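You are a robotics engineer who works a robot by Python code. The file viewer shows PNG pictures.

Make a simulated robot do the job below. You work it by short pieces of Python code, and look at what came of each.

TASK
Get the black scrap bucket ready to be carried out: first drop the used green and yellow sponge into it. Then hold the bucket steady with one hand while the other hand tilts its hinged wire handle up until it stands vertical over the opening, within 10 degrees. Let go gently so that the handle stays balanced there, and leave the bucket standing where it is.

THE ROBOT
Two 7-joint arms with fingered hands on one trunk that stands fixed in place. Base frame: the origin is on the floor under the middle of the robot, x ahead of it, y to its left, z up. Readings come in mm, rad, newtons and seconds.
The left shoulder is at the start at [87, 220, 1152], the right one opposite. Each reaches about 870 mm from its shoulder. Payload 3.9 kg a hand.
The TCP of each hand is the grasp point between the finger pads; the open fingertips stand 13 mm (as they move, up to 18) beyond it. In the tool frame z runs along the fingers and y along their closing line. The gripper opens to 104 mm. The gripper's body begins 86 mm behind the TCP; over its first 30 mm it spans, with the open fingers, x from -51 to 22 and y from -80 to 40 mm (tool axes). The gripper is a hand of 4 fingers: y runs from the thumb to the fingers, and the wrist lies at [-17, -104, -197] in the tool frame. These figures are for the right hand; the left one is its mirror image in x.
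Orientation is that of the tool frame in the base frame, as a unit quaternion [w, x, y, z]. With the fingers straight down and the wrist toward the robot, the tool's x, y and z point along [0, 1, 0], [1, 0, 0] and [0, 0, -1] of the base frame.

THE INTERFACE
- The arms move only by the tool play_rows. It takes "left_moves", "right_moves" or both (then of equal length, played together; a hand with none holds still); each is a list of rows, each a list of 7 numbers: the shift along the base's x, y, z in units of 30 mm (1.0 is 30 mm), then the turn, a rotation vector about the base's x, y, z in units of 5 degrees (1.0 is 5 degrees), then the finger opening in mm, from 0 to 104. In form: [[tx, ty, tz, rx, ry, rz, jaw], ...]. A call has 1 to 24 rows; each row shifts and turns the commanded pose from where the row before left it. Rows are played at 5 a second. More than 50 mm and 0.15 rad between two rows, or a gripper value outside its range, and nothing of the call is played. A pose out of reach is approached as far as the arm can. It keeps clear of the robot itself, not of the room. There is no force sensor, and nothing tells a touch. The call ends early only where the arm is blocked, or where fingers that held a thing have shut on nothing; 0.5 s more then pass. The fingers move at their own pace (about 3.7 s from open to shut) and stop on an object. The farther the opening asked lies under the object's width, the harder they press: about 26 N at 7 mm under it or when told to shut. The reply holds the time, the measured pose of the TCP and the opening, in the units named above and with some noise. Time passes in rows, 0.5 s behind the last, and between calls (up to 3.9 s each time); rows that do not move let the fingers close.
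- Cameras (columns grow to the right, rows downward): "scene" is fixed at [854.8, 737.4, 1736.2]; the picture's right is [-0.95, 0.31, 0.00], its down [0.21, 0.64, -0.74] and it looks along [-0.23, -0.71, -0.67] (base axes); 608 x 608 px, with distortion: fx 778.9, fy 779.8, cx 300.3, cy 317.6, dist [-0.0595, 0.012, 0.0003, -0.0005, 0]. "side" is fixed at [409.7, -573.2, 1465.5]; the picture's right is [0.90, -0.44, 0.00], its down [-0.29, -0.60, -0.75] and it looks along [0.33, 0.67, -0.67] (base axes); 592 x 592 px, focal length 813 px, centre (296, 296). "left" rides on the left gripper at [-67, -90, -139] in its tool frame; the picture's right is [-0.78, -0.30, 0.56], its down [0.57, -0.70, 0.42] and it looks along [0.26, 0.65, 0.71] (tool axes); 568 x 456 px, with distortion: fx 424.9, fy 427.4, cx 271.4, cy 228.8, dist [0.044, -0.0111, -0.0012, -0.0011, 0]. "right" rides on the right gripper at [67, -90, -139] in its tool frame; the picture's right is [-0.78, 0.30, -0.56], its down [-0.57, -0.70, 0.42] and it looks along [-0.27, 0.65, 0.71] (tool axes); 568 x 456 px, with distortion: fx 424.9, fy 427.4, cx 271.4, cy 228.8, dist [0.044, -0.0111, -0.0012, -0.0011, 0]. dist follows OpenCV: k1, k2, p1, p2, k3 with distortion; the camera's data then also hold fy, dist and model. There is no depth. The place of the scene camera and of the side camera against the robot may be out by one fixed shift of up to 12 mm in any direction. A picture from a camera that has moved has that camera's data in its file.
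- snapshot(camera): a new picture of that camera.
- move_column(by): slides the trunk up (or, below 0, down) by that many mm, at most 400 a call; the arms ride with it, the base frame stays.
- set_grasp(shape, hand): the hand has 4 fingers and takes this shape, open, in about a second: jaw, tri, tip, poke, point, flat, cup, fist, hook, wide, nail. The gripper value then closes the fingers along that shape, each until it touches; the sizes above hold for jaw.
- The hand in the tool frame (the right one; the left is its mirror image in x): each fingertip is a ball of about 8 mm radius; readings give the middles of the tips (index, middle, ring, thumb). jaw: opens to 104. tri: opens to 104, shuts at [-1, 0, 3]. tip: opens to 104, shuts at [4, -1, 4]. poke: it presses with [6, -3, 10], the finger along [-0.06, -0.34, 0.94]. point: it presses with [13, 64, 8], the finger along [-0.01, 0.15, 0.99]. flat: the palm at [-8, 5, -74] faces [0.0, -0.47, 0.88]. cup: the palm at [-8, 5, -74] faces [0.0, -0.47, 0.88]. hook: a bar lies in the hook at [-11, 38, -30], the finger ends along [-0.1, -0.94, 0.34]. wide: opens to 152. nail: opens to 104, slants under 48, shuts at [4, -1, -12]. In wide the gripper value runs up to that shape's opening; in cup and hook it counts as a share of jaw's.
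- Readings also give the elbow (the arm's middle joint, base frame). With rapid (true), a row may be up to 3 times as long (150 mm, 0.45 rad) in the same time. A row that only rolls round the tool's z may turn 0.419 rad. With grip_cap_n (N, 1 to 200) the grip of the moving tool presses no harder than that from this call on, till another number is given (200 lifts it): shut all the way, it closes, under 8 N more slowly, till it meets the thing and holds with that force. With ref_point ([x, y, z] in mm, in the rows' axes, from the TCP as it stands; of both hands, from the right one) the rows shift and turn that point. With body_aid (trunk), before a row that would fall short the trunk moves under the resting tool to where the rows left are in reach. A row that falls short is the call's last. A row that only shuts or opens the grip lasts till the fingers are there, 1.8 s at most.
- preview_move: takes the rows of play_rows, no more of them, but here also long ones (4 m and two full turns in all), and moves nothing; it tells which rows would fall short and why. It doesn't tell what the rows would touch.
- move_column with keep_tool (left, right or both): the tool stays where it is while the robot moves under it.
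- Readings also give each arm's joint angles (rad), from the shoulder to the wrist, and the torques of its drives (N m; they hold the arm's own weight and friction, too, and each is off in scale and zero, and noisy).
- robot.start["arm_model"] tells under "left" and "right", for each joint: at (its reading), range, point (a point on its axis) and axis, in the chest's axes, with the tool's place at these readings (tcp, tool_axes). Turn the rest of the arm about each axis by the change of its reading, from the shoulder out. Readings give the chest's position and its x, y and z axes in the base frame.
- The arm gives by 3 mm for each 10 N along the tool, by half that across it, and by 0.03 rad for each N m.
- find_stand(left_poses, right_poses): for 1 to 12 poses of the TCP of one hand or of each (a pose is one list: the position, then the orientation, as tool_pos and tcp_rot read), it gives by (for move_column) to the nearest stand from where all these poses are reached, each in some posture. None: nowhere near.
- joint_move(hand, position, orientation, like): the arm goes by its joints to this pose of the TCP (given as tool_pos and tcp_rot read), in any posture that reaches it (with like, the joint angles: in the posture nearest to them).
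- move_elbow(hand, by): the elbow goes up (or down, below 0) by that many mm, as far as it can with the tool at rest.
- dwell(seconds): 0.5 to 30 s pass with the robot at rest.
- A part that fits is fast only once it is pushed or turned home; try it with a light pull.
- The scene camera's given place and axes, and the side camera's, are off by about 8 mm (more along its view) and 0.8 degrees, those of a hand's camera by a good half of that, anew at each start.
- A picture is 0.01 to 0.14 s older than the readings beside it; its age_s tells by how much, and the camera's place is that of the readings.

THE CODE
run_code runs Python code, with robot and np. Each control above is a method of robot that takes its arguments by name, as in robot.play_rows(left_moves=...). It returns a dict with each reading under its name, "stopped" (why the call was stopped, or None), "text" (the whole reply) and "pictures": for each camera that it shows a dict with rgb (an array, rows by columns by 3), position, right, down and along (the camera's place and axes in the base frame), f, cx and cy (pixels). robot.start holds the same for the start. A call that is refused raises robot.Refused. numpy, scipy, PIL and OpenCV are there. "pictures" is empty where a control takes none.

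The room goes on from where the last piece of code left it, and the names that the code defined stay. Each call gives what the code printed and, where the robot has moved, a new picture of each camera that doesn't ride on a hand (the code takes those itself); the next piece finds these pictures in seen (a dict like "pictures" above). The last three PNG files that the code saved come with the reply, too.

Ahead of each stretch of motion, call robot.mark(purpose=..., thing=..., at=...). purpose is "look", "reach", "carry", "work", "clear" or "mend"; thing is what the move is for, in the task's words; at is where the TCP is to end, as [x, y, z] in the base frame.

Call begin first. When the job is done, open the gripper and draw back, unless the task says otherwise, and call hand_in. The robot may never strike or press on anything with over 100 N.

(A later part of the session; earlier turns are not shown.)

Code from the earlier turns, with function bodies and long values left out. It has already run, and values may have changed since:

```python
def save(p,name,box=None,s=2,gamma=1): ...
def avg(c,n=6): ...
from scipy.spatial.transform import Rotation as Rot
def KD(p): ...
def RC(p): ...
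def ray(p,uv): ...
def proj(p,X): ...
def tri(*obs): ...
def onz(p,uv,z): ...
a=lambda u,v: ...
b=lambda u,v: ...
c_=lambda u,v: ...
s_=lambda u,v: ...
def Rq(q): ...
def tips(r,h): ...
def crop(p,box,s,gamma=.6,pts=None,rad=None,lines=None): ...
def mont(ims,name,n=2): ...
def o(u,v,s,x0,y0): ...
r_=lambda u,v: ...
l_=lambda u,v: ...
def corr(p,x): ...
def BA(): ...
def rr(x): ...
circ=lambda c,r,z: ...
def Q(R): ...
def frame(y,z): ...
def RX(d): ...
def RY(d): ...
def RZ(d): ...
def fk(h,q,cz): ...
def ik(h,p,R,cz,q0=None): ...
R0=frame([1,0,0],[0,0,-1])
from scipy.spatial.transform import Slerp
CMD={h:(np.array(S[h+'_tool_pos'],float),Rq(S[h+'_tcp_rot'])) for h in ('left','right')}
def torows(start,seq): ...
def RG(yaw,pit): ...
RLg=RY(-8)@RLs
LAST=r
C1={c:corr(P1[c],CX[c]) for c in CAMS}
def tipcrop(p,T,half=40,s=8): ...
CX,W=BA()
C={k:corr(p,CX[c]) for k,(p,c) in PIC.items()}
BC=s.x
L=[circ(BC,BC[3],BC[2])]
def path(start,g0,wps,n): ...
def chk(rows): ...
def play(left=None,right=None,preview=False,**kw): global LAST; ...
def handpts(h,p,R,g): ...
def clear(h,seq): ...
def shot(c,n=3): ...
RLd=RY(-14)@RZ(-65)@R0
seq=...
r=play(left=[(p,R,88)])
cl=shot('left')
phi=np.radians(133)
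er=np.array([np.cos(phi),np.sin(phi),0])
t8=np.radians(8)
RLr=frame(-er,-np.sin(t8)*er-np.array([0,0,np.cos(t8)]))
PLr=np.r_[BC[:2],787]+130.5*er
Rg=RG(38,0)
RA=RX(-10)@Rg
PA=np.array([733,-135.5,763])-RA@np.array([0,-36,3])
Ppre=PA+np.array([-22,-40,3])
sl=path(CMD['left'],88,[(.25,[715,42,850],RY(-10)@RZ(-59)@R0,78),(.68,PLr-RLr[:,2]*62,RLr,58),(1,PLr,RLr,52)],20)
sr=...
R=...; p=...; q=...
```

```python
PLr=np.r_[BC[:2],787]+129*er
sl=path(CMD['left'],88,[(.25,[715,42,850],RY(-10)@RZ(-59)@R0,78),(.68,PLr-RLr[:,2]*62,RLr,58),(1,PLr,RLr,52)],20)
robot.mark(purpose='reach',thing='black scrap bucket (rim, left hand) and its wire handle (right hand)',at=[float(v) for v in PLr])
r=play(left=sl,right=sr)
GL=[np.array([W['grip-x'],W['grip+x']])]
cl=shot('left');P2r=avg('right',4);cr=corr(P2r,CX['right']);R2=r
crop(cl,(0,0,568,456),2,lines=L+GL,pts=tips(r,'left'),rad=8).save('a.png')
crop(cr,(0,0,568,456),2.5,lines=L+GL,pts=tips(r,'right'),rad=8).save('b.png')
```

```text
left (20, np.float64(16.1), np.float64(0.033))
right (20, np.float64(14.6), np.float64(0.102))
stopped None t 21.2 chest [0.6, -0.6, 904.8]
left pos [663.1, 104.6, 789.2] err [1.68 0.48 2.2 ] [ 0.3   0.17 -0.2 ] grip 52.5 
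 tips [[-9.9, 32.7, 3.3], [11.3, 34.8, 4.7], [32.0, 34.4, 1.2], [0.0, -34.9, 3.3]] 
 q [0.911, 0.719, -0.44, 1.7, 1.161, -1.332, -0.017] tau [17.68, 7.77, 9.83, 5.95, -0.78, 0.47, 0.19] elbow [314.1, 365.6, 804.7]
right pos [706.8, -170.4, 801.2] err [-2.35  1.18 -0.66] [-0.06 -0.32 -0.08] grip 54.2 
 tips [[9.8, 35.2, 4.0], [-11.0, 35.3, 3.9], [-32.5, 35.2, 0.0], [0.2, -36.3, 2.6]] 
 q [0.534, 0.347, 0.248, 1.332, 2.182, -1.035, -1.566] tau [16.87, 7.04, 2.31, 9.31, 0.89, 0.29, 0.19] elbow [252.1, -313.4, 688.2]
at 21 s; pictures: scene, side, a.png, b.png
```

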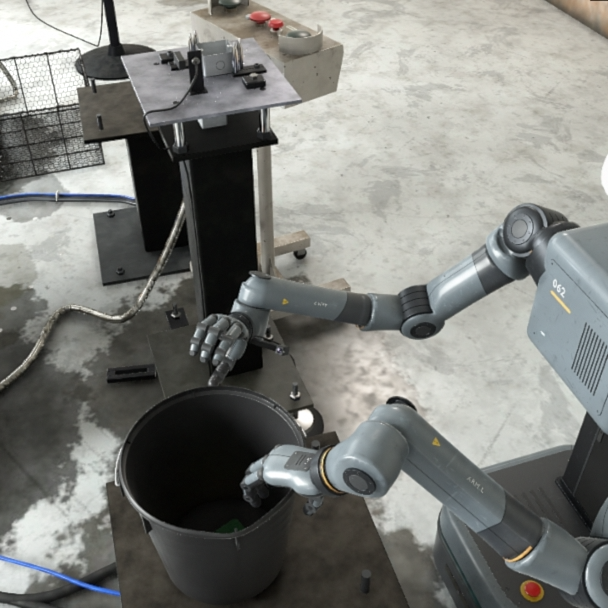

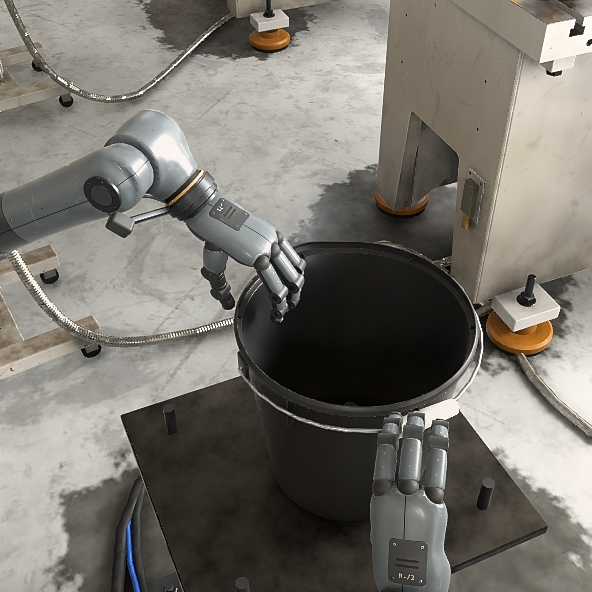

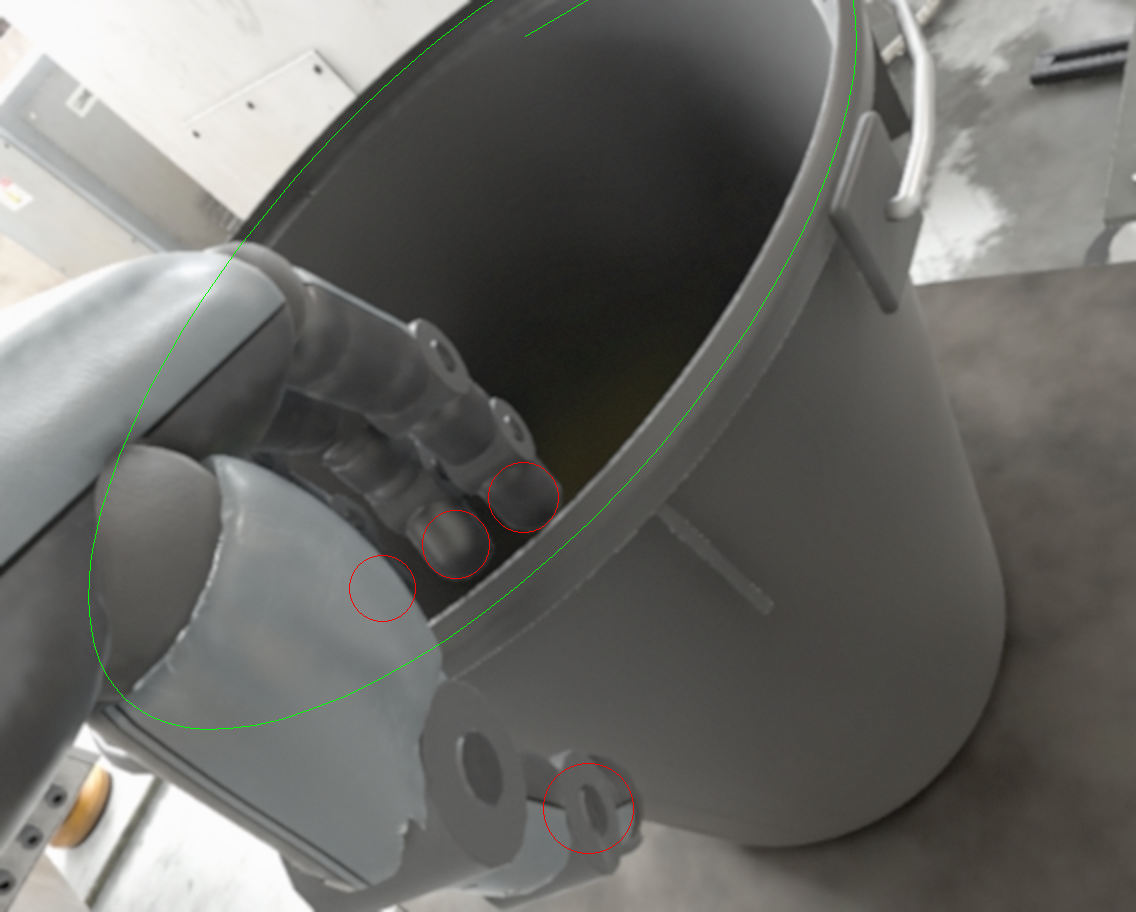

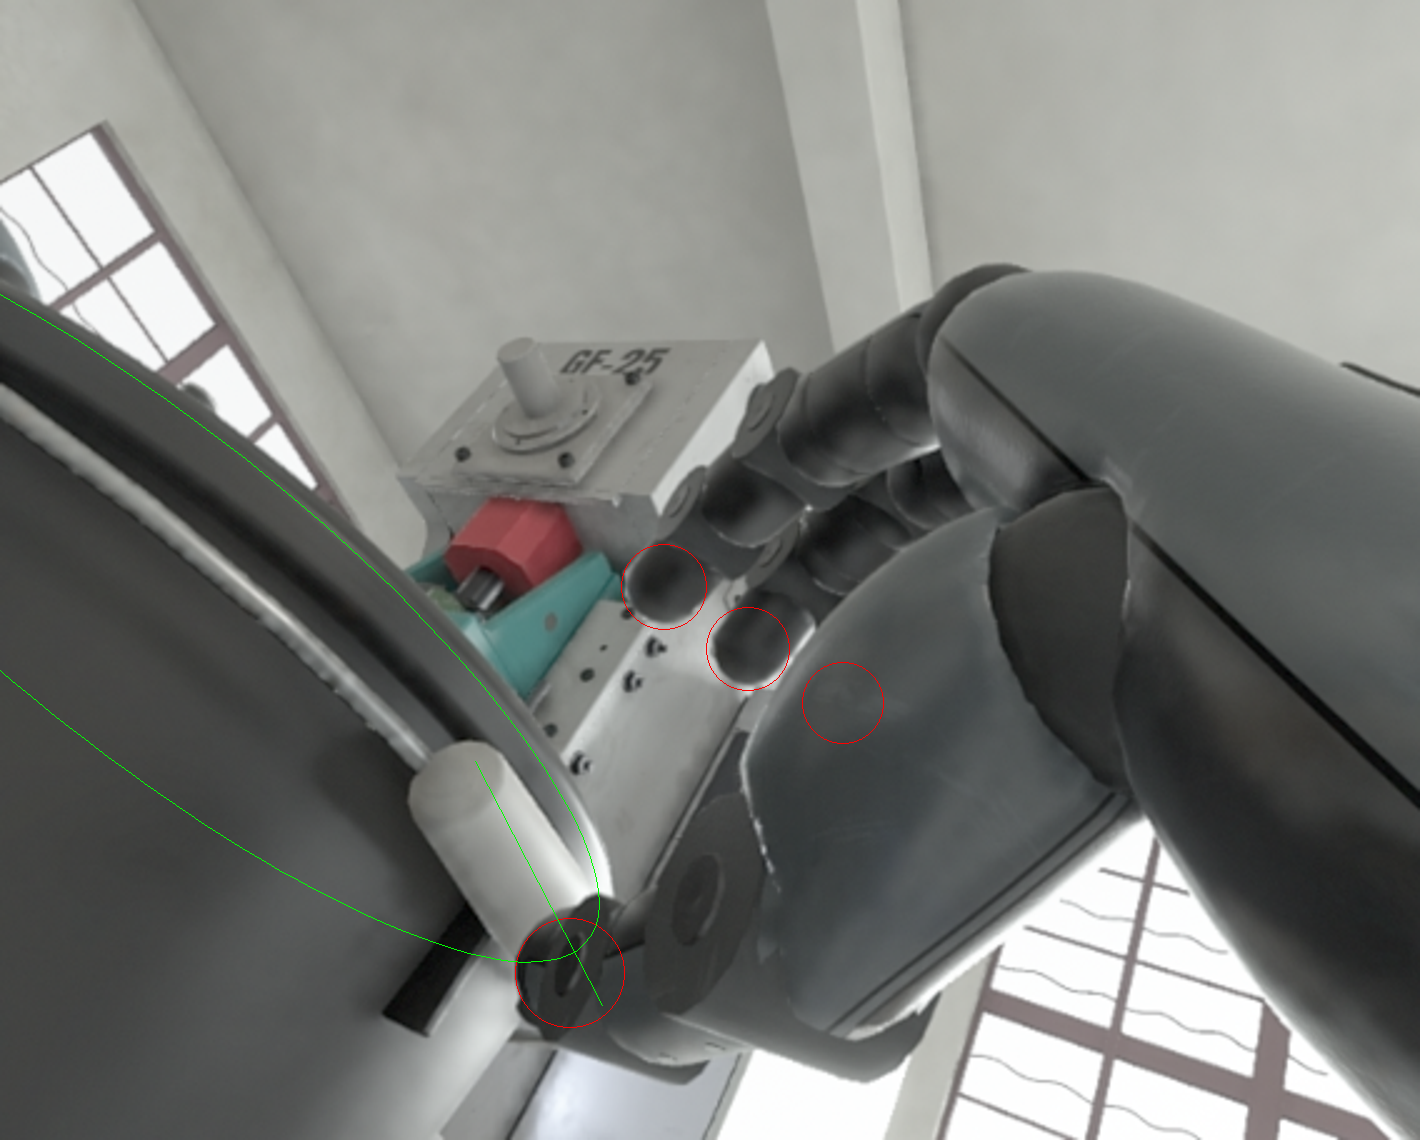

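```python
cs=shot('side');cc=shot('scene')
mont([crop(C['side'],(225,330,495,450),5,gamma=.8,lines=L+GL),crop(C1['side'],(225,330,495,450),5,gamma=.8,lines=L+GL),crop(cs,(225,330,495,450),5,gamma=.8,lines=L+GL)],'a.png',n=1)
print('hinge -x',tri((cl,(897/2,207/2)),(cs,(241.2,367.5))),tri((cl,(908/2,207/2)),(cs,(240.5,368.5))))
o_,d_=ray(cr,(455/2.5,785/2.5))
for x in (704,706,708):print(o_+d_*(x-o_[0])/d_[0])
for z in (775,): print('rib',tri((cr,(428/2.5,1035/2.5)),(cr,(428/2.5,1036/2.5)))[0] if 0 else [ (lambda o,d:o+d*(749.5-o[0])/d[0])(*ray(cr,np.array(uv)/2.5)) for uv in [(428,1035),(385,1015),(490,945)]])
crop(cr,(130,270,270,430),8,gamma=.8).save('b.png')
```

```text
hinge -x (array([605.84,  10.46, 795.17]), array([0.37, 0.37])) (array([604.5 ,  10.03, 794.31]), array([0.06, 0.06]))
[ 704.   -139.22  784.94]
[ 706.   -137.45  785.87]
[ 708.   -135.67  786.8 ]
rib [array([ 749.5 , -129.77,  757.62]), array([ 749.5 , -118.72,  757.44]), array([ 749.5 , -130.84,  776.71])]
at 21 s; pictures: a.png, b.png
```

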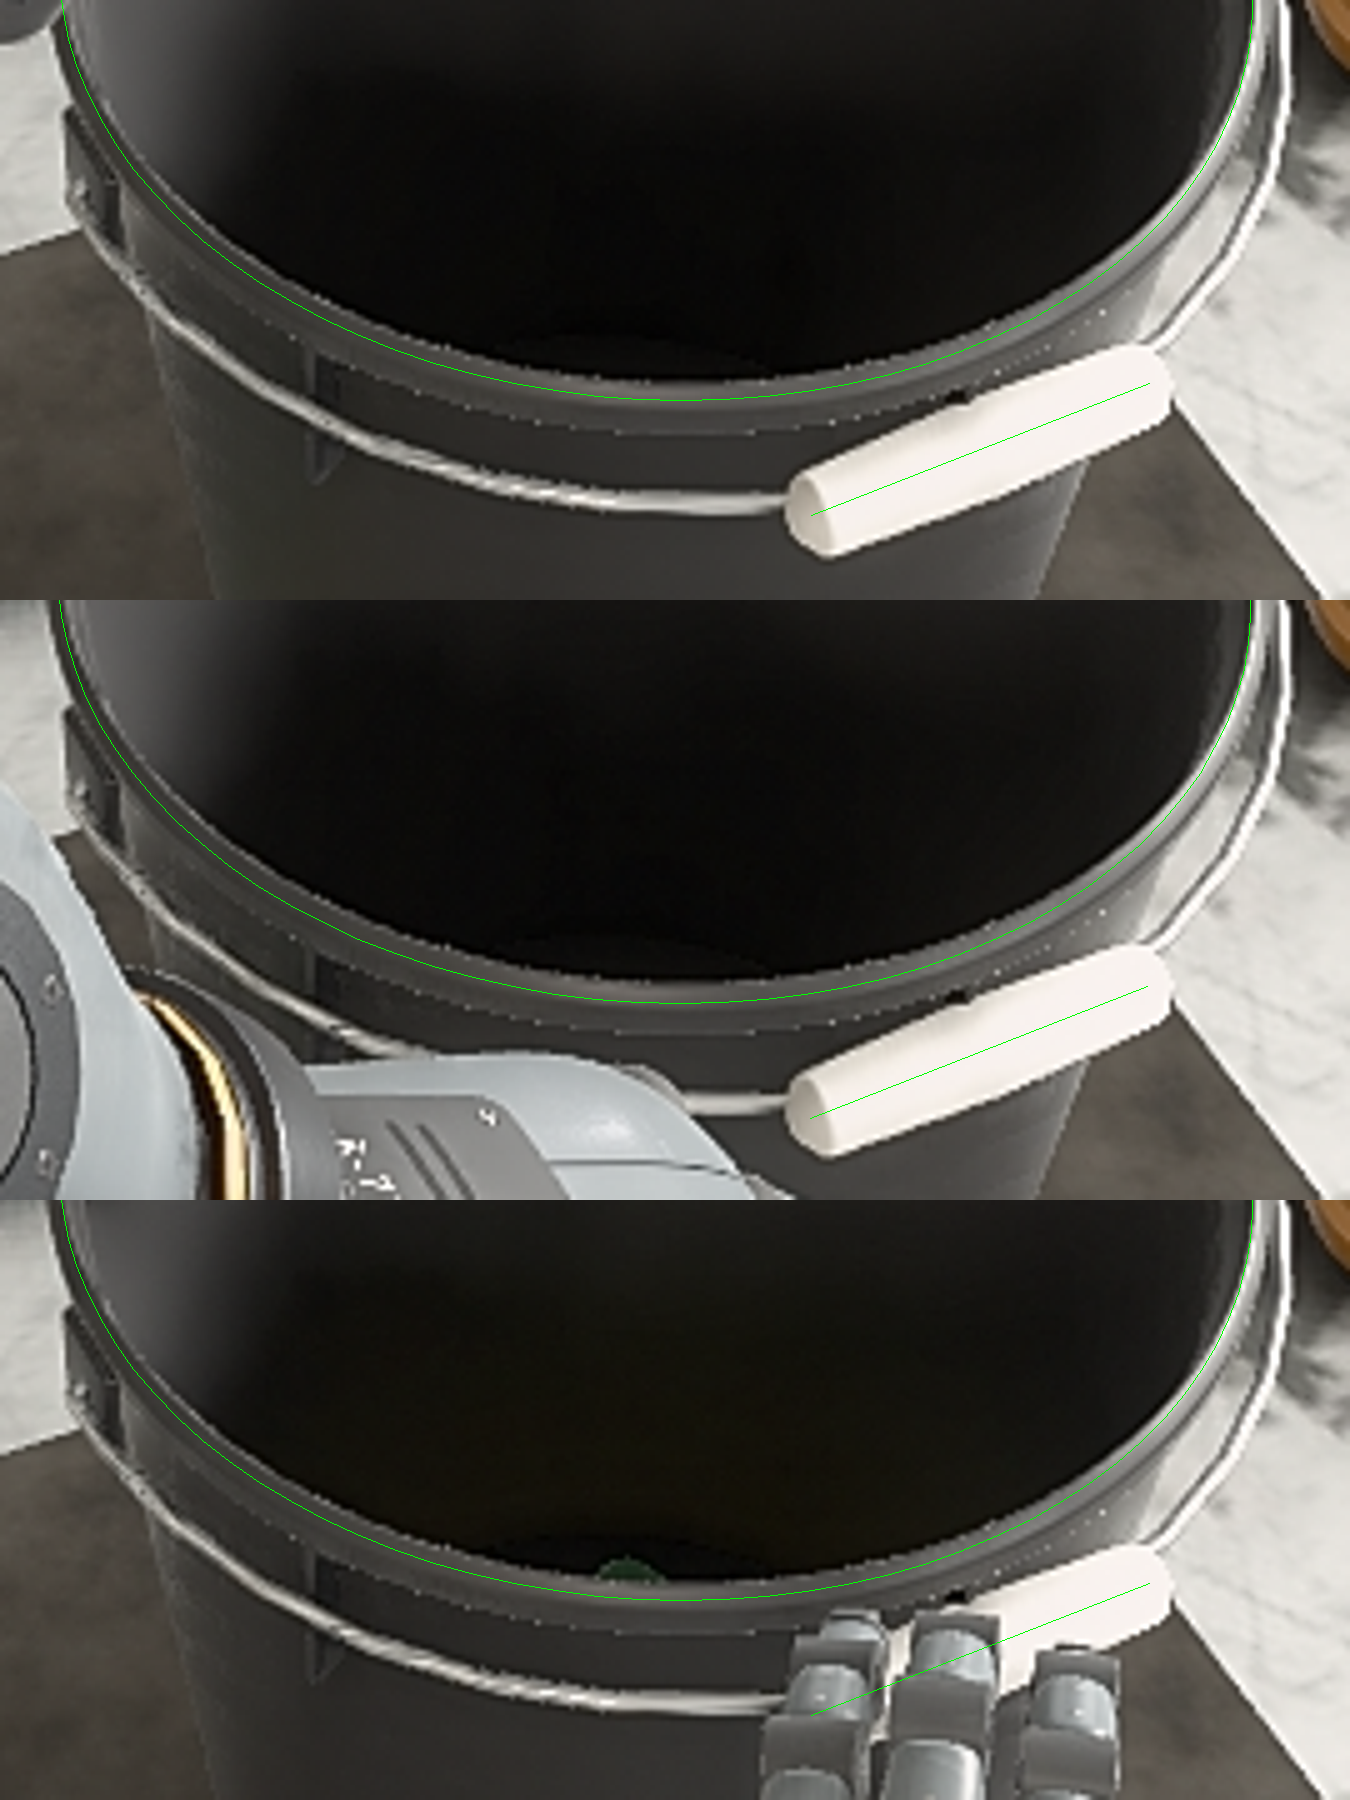

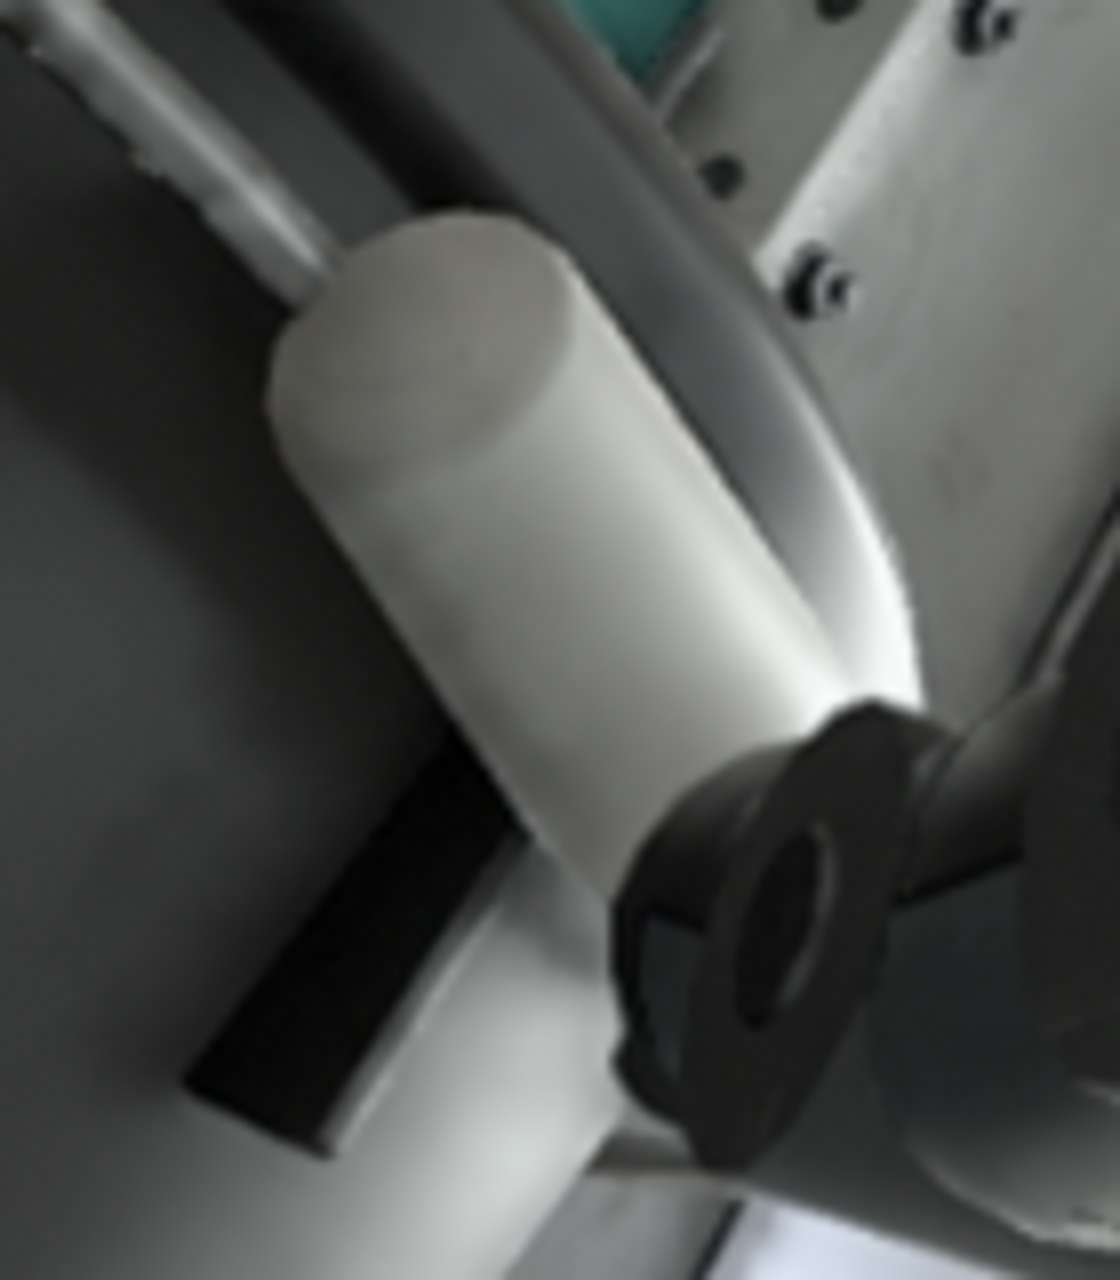

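```python
HA=np.array([749.6,10.3,794.]);RH=147.
p,R=CMD['left']
robot.mark(purpose='work',thing='hold the black scrap bucket steady',at=[float(v) for v in p])
r=play(left=[(p,R,20),(p,R,0),(p,R,0)],grip_cap_n=12)
T=tips(r,'left');print(T,np.linalg.norm(T[:,:2]-BC[:2],axis=1))
cl=shot('left');cr=shot('right');cs=shot('side');cc=shot('scene')
GL=[np.array([[706,-136.5,787],[792,-136.5,787]])]
mont([crop(cl,(0,0,568,456),1.5,lines=L+GL,pts=tips(r,'left'),rad=8),crop(cr,(0,0,568,456),1.5,lines=L+GL,pts=tips(r,'right'),rad=8),crop(cs,(200,220,500,460),2.8,lines=L+GL),crop(cc,(80,350,380,590),2.8,lines=L)],'a.png')
```

```text
left (3, np.float64(0.0), np.float64(0.0))
stopped None t 23.5 chest [0.6, -0.6, 904.8]
left pos [661.4, 103.8, 787.7] err [-0.02 -0.32  0.7 ] [ 0.35  0.05 -0.45] grip 1.2 
 tips [[-7.2, 5.8, 3.2], [11.0, 7.2, 3.7], [30.1, 9.4, 0.8], [-0.3, -9.2, 3.1]] 
 q [0.909, 0.719, -0.442, 1.7, 1.161, -1.332, -0.021] tau [17.62, 8.62, 10.22, 5.56, -0.9, 0.59, 0.19] elbow [314.1, 365.6, 804.7]
right pos [707.0, -170.7, 801.3] err [-2.15  0.88 -0.56] [-0.11 -0.23 -0.19] grip 54.3 
 tips [[9.8, 35.2, 4.0], [-11.0, 35.3, 3.9], [-32.5, 35.2, 0.0], [0.2, -36.3, 2.6]] 
 q [0.534, 0.349, 0.248, 1.333, 2.182, -1.033, -1.564] tau [16.71, 6.93, 2.67, 9.44, 1.03, 0.22, 0.19] elbow [253.5, -313.4, 685.4]
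[[660.28  94.39 785.28]
 [674.67 105.62 785.04]
 [689.94 117.21 788.27]
 [655.31 110.02 783.39]] [122.89 121.54 122.79 137.48]
at 24 s; pictures: scene, side, a.png
```

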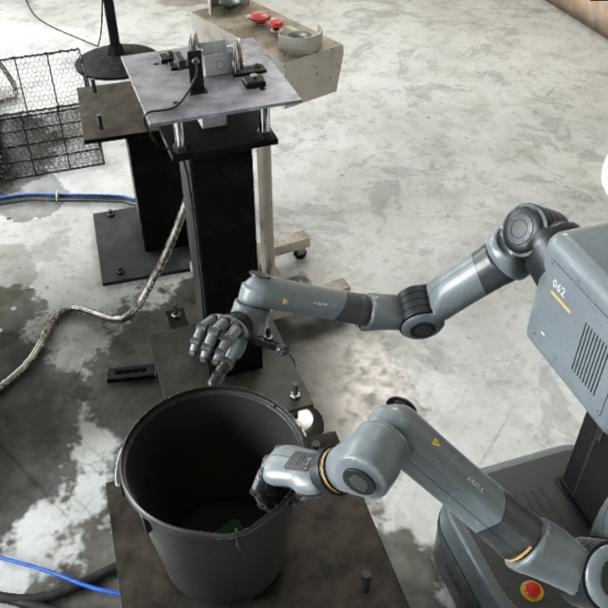

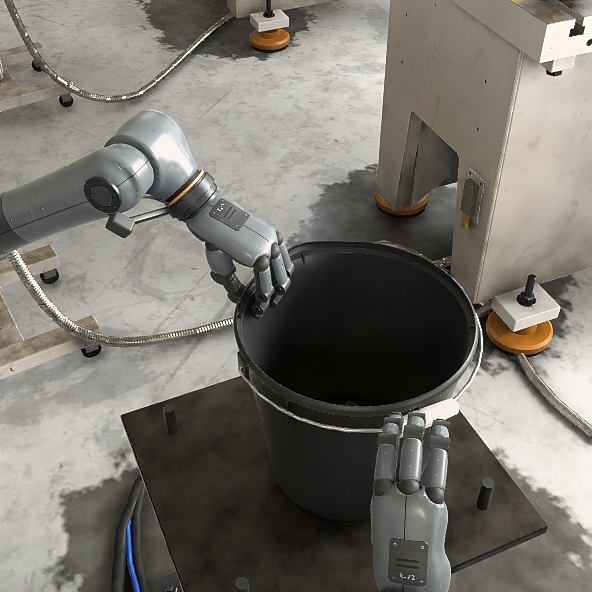

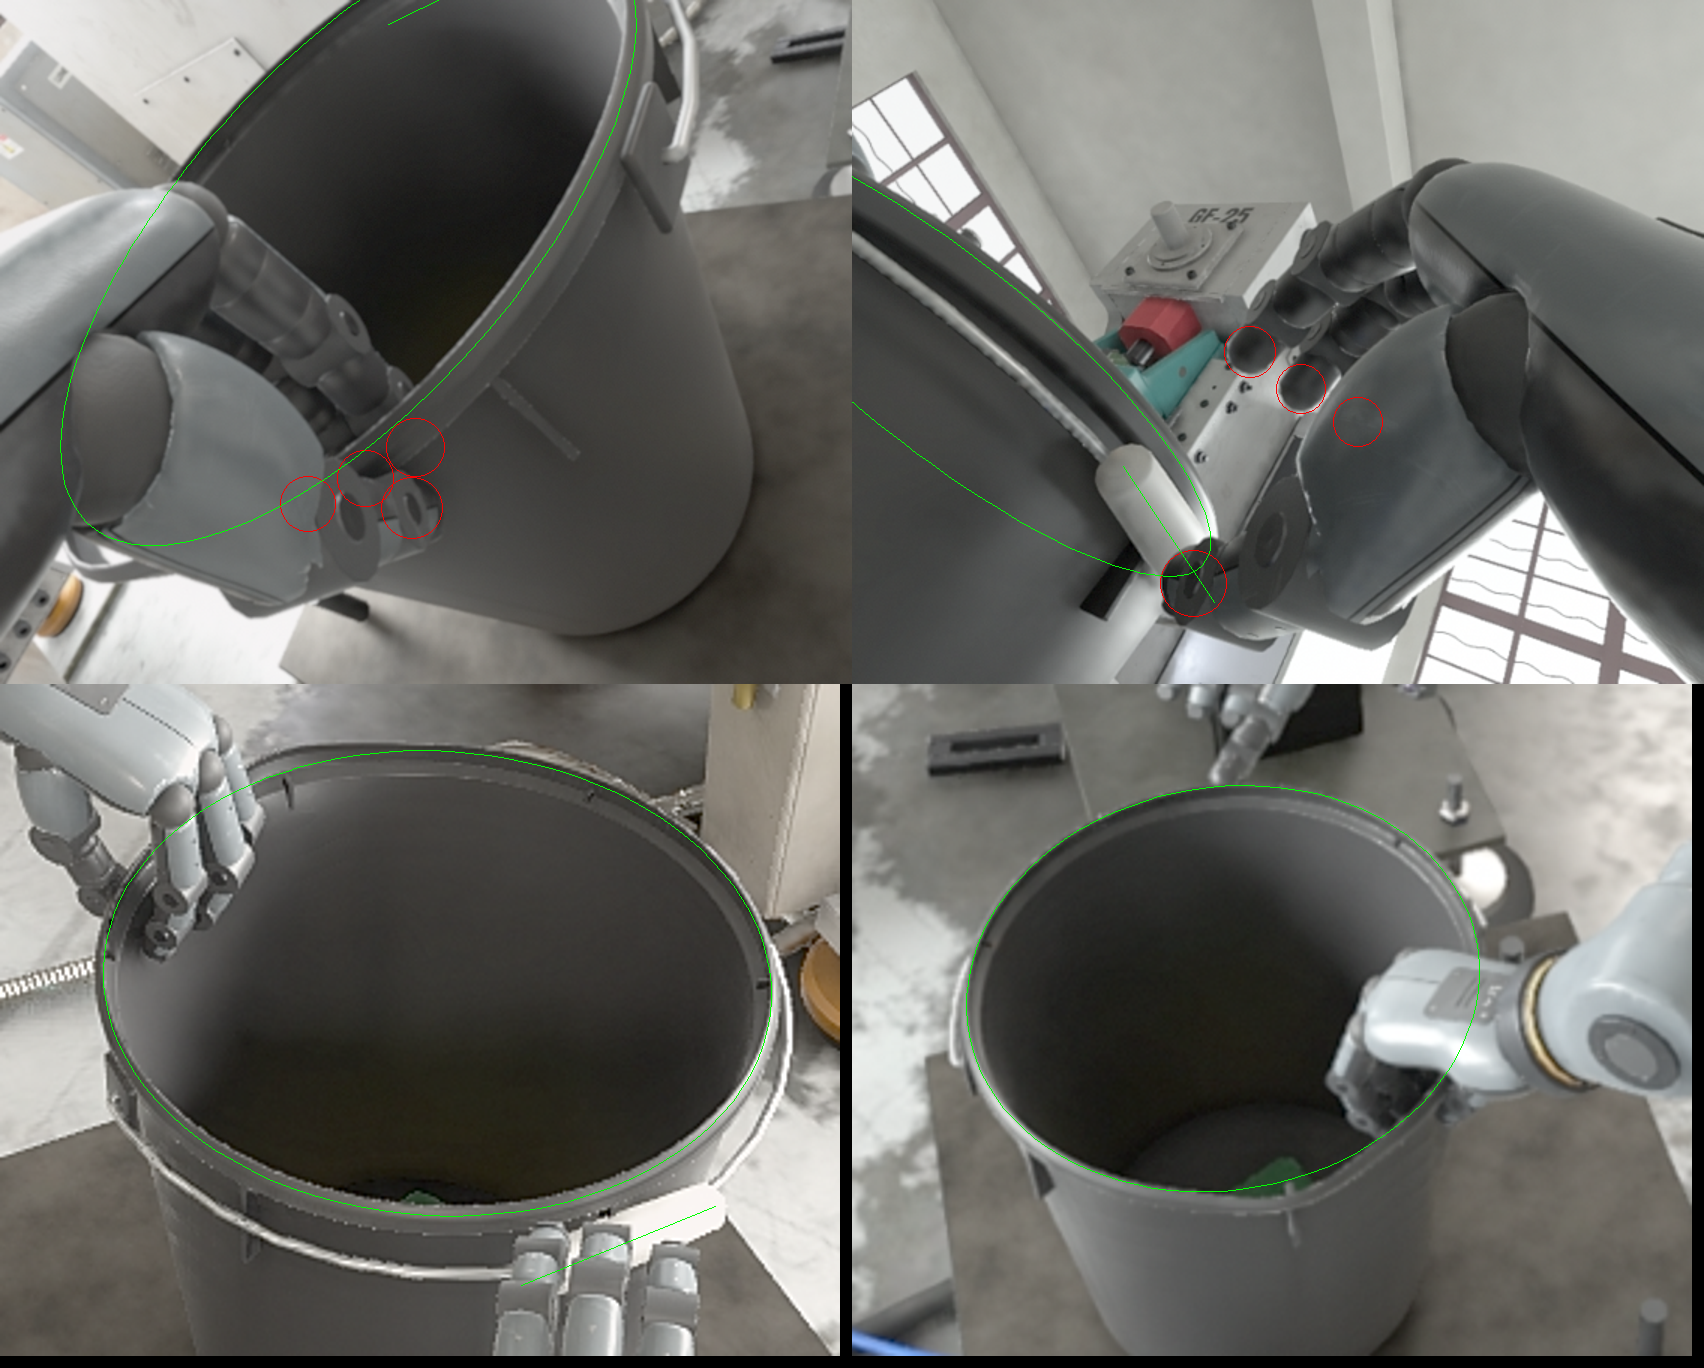

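```python
PA=np.array([733,-135.7,762])-RA@np.array([0,-36.3,2.6])
robot.mark(purpose='reach',thing='hinged wire handle',at=[float(v) for v in PA])
sr=path(CMD['right'],54,[(.55,PA+[-9,-19,0],RA,54),(1,PA,RA,54)],7)
r=play(right=sr,grip_cap_n=10)
def hl(th):
    a_=np.linspace(0,np.pi,40)
    w=np.c_[146*np.cos(a_),-146*np.sin(a_),0*a_]@RX(-th).T+HA
    g=np.array([[-43,-RH,0],[43,-RH,0]])@RX(-th).T+HA
    return [w,g]
def look(th):
    global cl,cr,cs,cc
    r=LAST;cl=shot('left');cr=shot('right');cs=shot('side');cc=shot('scene');H=hl(th)
    T=tips(r,'right');d=T-HA
    print('right tips',T,'\nradius',np.hypot(d[:,1],d[:,2]),'angle',np.degrees(np.arctan2(d[:,2],-d[:,1])))
    mont([crop(cl,(0,0,568,456),1.5,lines=L+H),crop(cr,(0,0,568,456),1.5,lines=H[1:],pts=T,rad=8),crop(cs,(180,110,540,460),2,lines=L+H),crop(cc,(60,300,400,608),2.2,lines=L+H)],'a.png')
look(-2.7)
```

```text
right (7, np.float64(10.1), np.float64(0.0))
stopped None t 25.3 chest [0.7, -0.6, 904.8]
left pos [661.6, 103.8, 787.8] err [ 0.18 -0.32  0.8 ] [ 0.35  0.05 -0.45] grip 1.2 
 tips [[-7.2, 5.8, 3.2], [11.0, 7.2, 3.7], [30.1, 9.4, 0.8], [-0.3, -9.2, 3.1]] 
 q [0.909, 0.719, -0.44, 1.698, 1.161, -1.332, -0.021] tau [18.11, 7.98, 10.33, 5.71, -0.84, 0.61, 0.24] elbow [314.1, 365.6, 804.7]
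right pos [731.8, -132.0, 796.9] err [ 0.4  -0.59 -1.2 ] [-0.29 -0.24 -0.11] grip 54.3 
 tips [[9.8, 35.2, 4.0], [-11.0, 35.3, 3.9], [-32.5, 35.2, 0.0], [0.2, -36.3, 2.6]] 
 q [0.618, 0.286, 0.222, 1.237, 2.14, -1.011, -1.621] tau [17.75, 5.55, 2.03, 9.41, 0.95, 0.07, 0.18] elbow [274.6, -287.6, 698.7]
right tips [[ 726.43 -116.66  829.87]
 [ 742.72 -129.35  832.34]
 [ 757.22 -145.45  835.22]
 [ 733.39 -136.35  760.8 ]] 
radius [131.93 144.82 161.11 150.36] angle [ 15.78  15.35  14.82 -12.75]
at 25 s; pictures: scene, side, a.png
```

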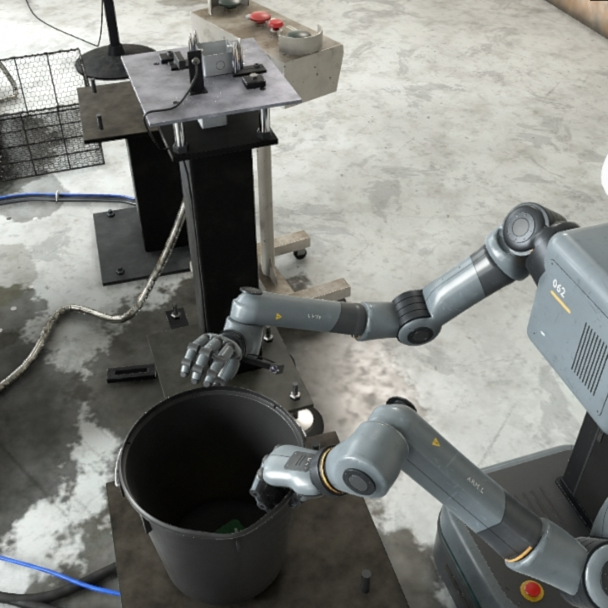

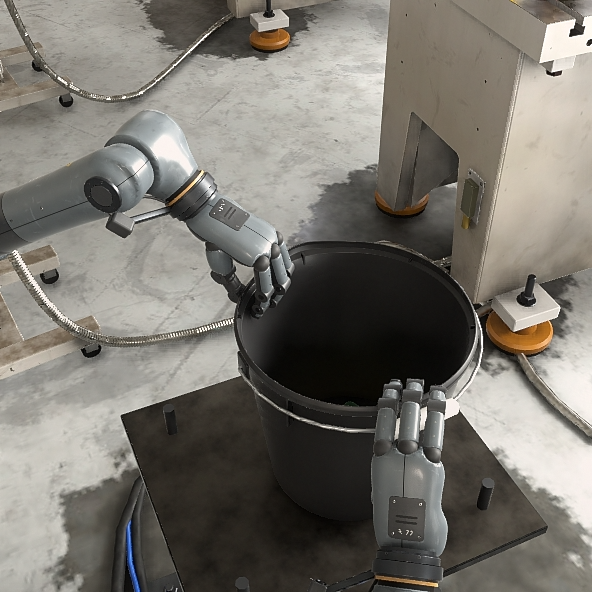

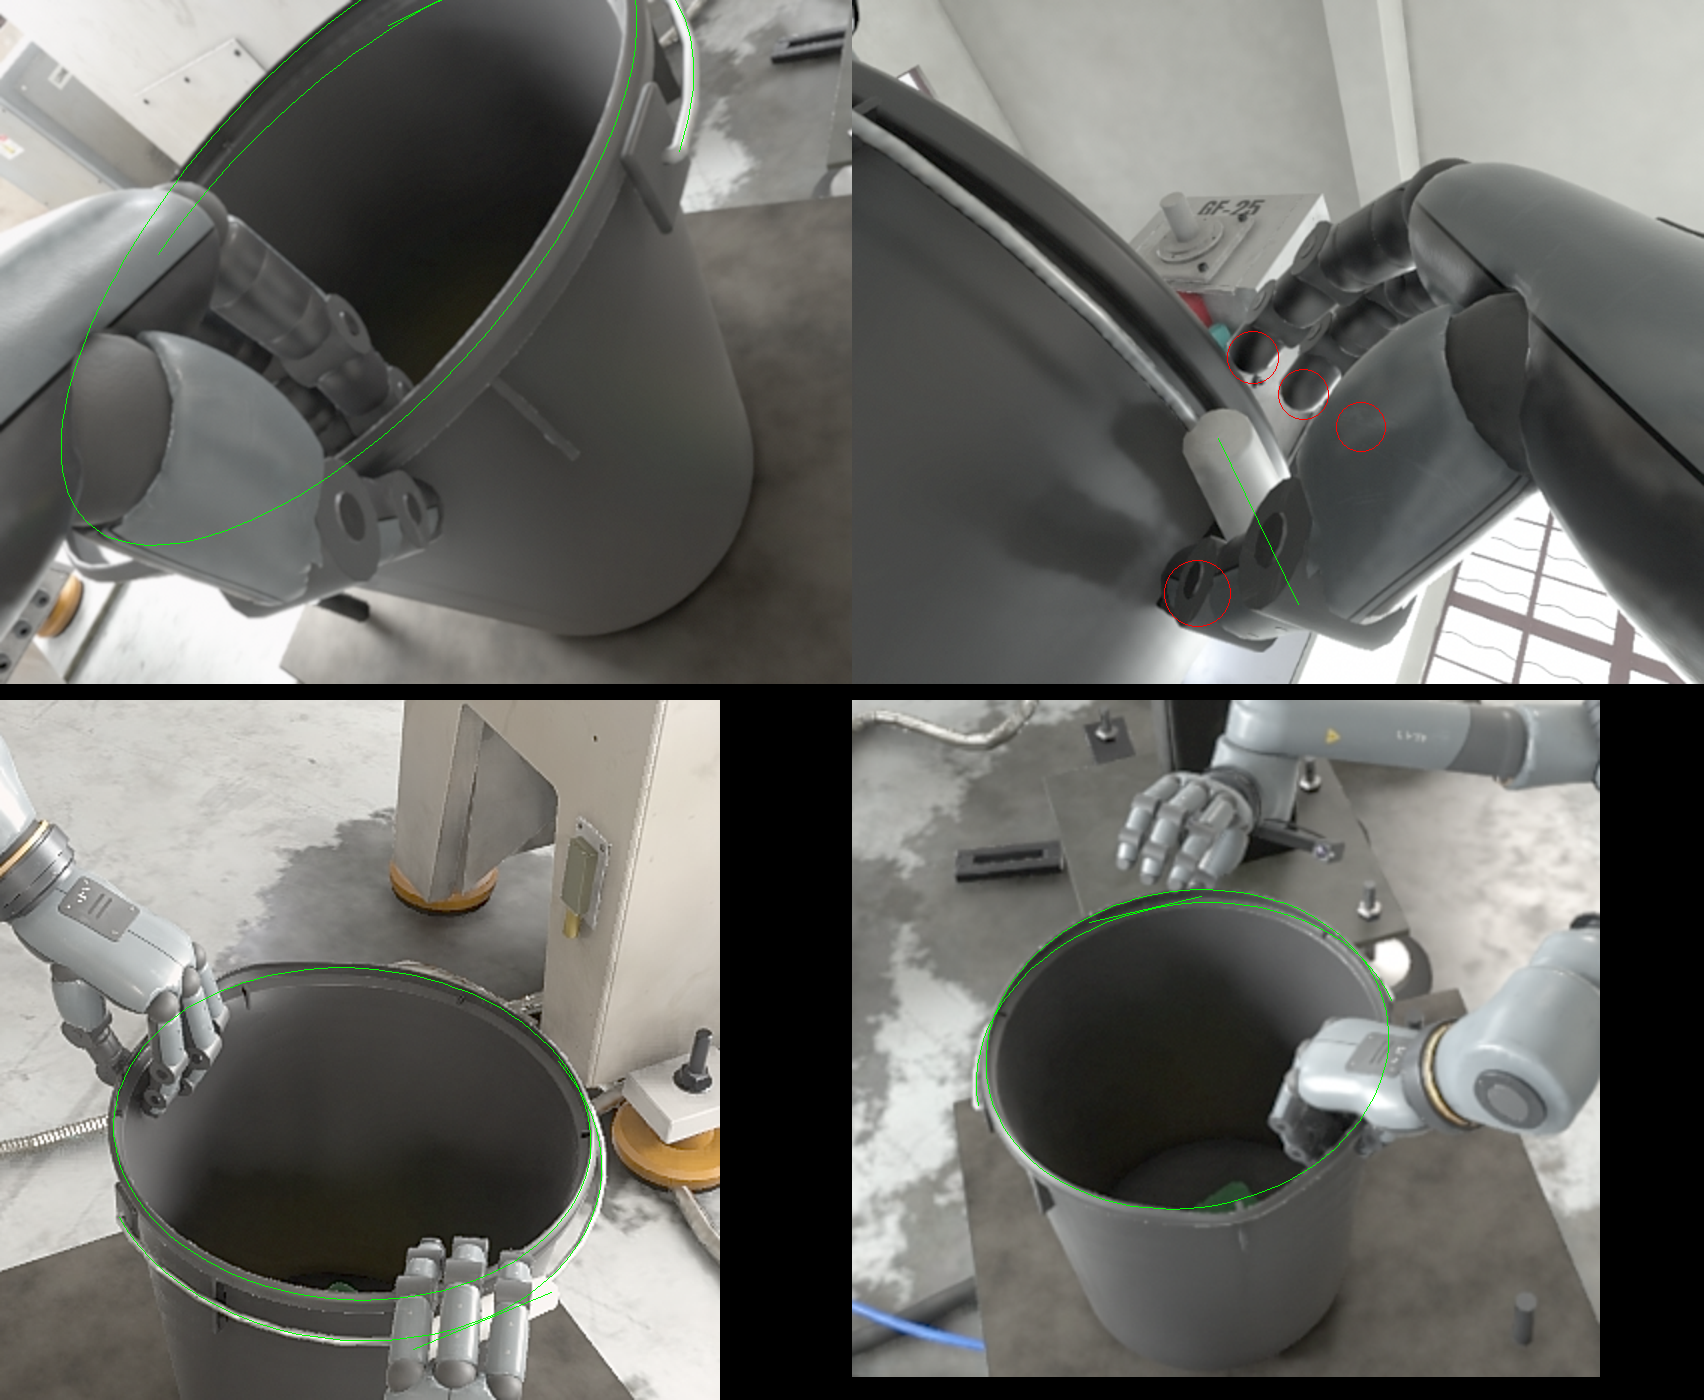

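```python
sr=[]
al=[-11.8,-10,-7.5,-4.5,-1.5,1.5,4.5,7.5,10.5,13.5,16,18]
for k,a_ in enumerate(al):
    rad=np.interp(a_,[-12.5,-7,0,8,12,18],[150,152,152.5,153.5,152.5,147])
    g=float(np.interp(a_,[-12.5,18],[54,27]))
    th=np.interp(a_,[-12.5,0,18],[10,11,25]);R=RX(-th)@Rg
    tp=np.array([np.interp(a_,[-12.5,-7],[733,731]),HA[1]-rad*np.cos(np.radians(a_)),HA[2]+rad*np.sin(np.radians(a_))])
    sr.append((tp-R@np.array([0,-(g/2+9.2),2.8]),R,g))
robot.mark(purpose='work',thing='tilt the hinged wire handle up',at=[float(v) for v in sr[-1][0]])
r=play(right=sr);look(25)
```

```text
right (12, np.float64(7.1), np.float64(0.041))
stopped None t 28.2 chest [0.0, -0.3, 904.2]
left pos [661.7, 103.7, 787.7] err [ 0.28 -0.42  0.7 ] [ 0.35  0.05 -0.45] grip 1.6 
 tips [[-7.2, 5.8, 3.2], [11.0, 7.2, 3.7], [30.1, 9.4, 0.8], [-0.3, -9.2, 3.1]] 
 q [0.913, 0.73, -0.45, 1.7, 1.169, -1.321, -0.017] tau [18.26, 8.02, 10.32, 5.52, -0.97, 0.56, 0.22] elbow [316.6, 368.1, 805.0]
right pos [729.2, -121.1, 859.4] err [-0.08  0.81 -1.53] [ 0.18 -0.13 -0.18] grip 27.2 
 tips [[8.0, 19.1, 3.1], [-11.3, 23.4, 3.4], [-31.2, 20.6, -0.3], [0.7, -13.2, 0.0]] 
 q [0.681, 0.48, 0.047, 1.436, 1.974, -0.88, -1.36] tau [17.82, 7.14, 4.51, 9.01, 0.7, 0.6, 0.18] elbow [282.8, -330.9, 728.9]
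right tips [[ 724.82 -106.38  873.63]
 [ 740.16 -115.19  882.46]
 [ 753.51 -130.18  886.32]
 [ 728.66 -126.25  847.24]] 
radius [141.26 153.54 168.1  146.56] angle [34.31 35.18 33.31 21.3 ]
at 28 s; pictures: scene, side, a.png
```

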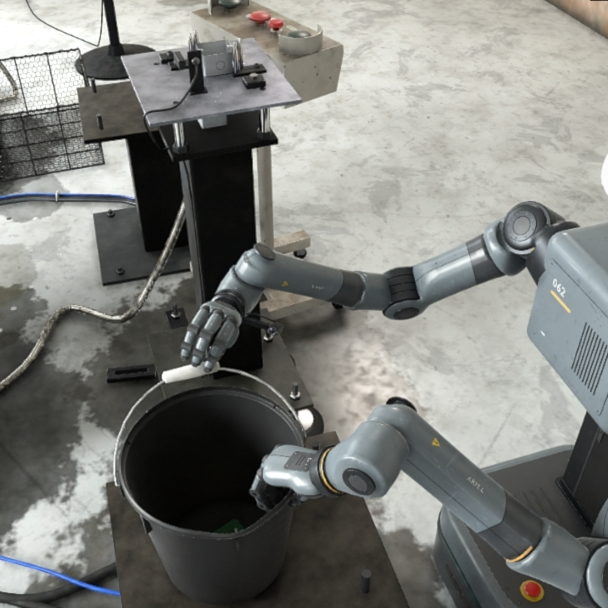

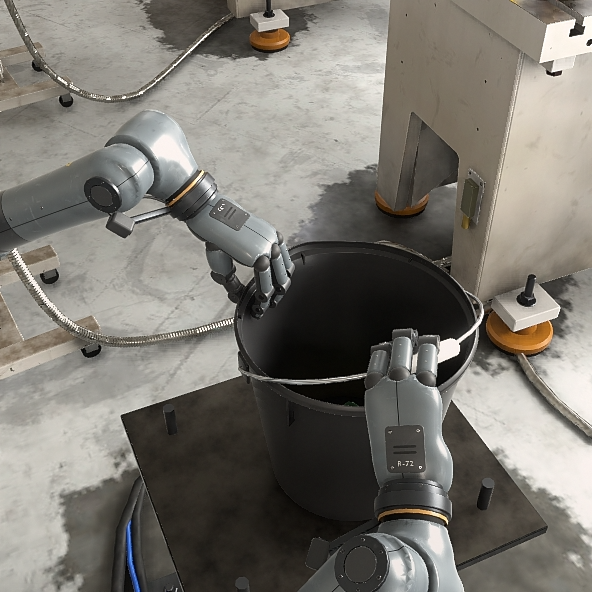

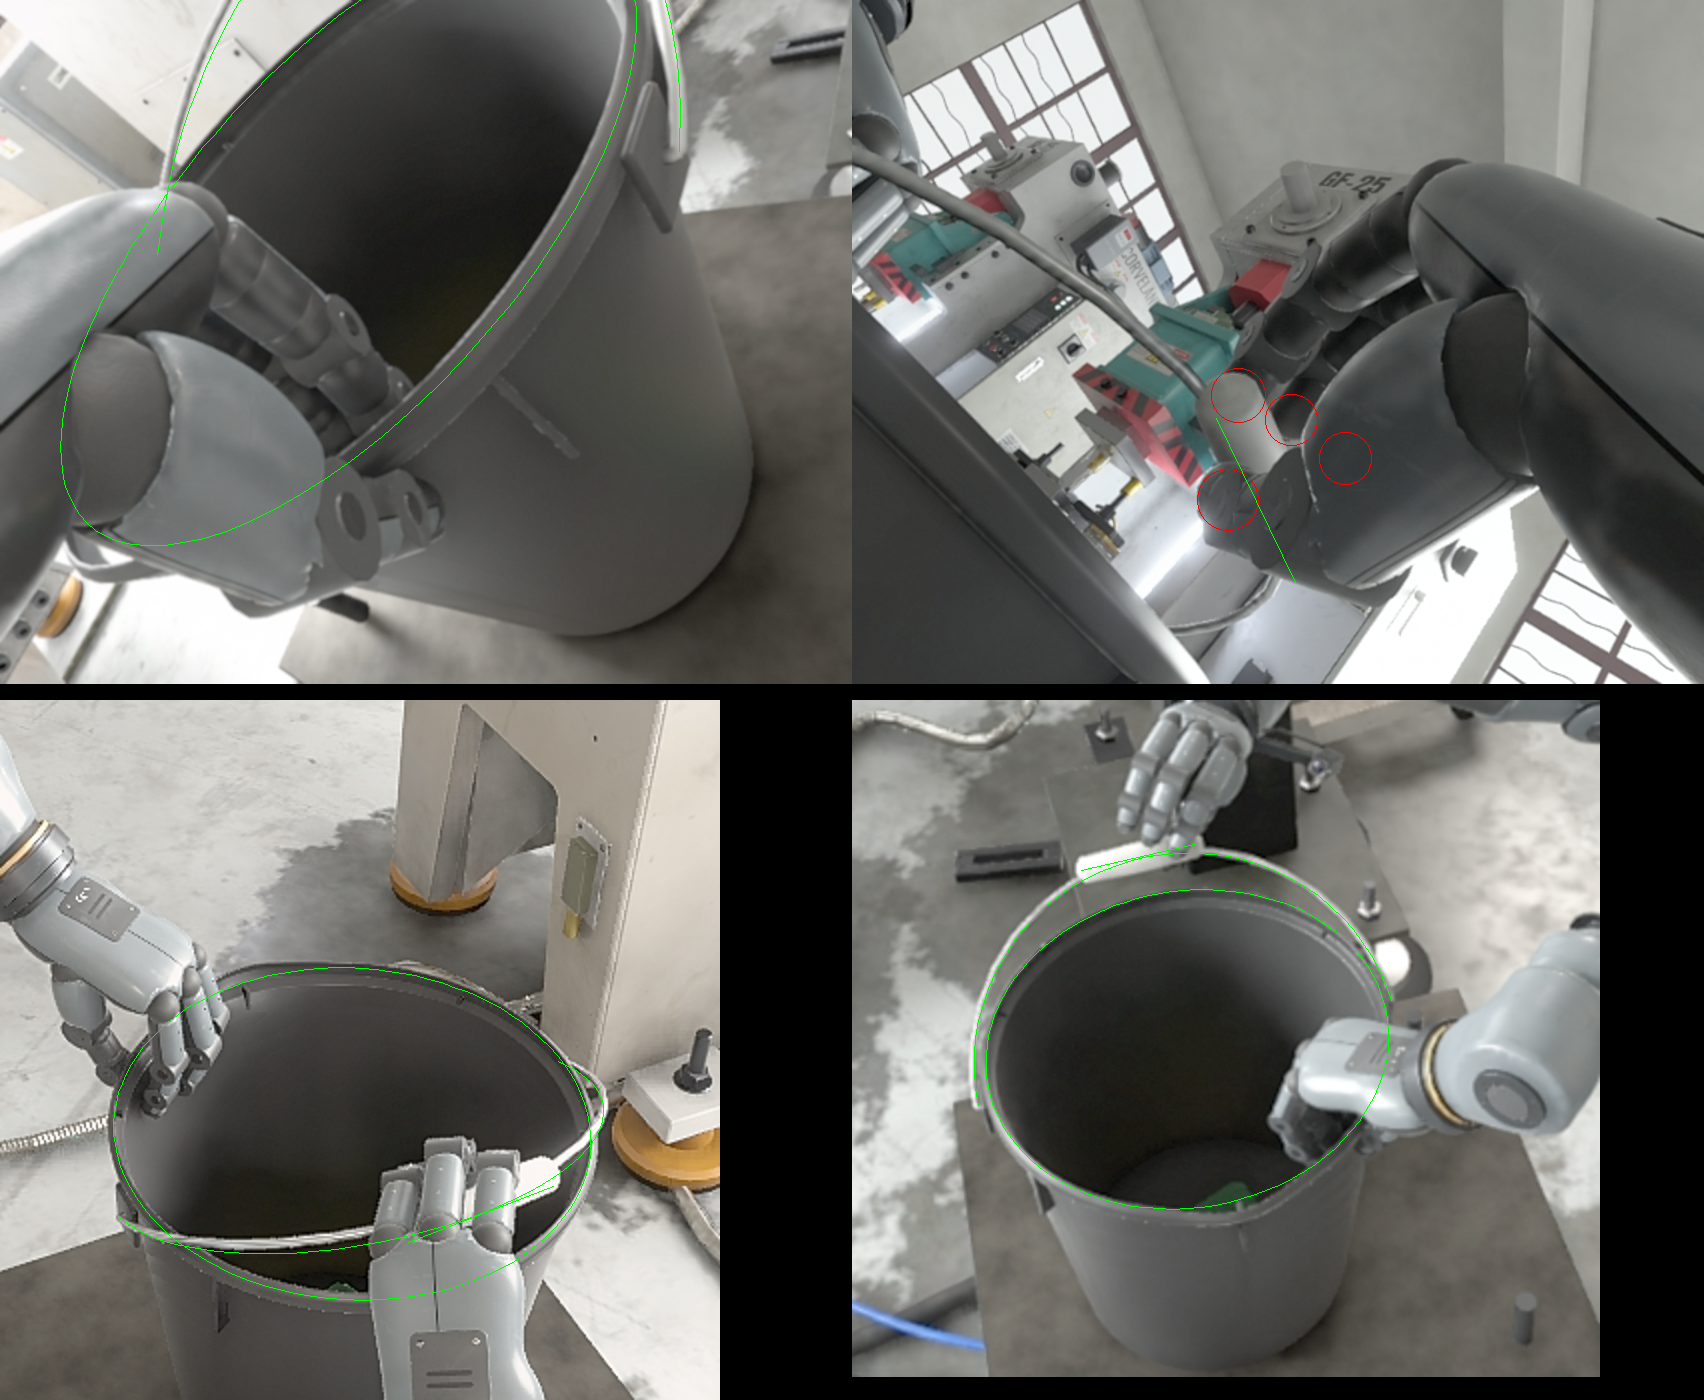

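```python
def onx(p,uv,x):
    o,d=ray(p,uv);return o+d*(x-o[0])/d[0]
def pol(X):
    d=np.array(X)-HA;return round(np.hypot(d[1],d[2]),1),round(np.degrees(np.arctan2(d[2],-d[1])),1)
X=onx(cr,(380/1.5,402/1.5),706);print(X,pol(X))
def arc(d,n,g):
    k=np.arange(n)+.5;v=np.minimum(1,np.minimum(k,n-k)/3.5);u=np.cumsum(v)/v.sum();p,R=CMD['right']
    return [(HA+RX(-d*x)@(p-HA),RX(-d*x)@R,g) for x in u]
play(right=arc(62.5,22,14),preview=True)
mont([crop(cr,(190,200,340,380),5,pts=tips(LAST,'right'),rad=8),crop(cc,(150,330,240,400),9,gamma=1.2,lines=hl(27.5))],'a.png')
```

```text
[ 706.   -123.19  861.81] (np.float64(149.7), np.float64(26.9))
right (22, np.float64(8.7), np.float64(0.059))
every row is in reach
right fingertips at the last pose, as now bent (base frame): [[725.0, 28.0, 935.0], [740.0, 32.0, 947.0], [753.0, 29.0, 962.0], [729.0, -4.0, 940.0]]
at 28 s; pictures: scene, side, a.png
```

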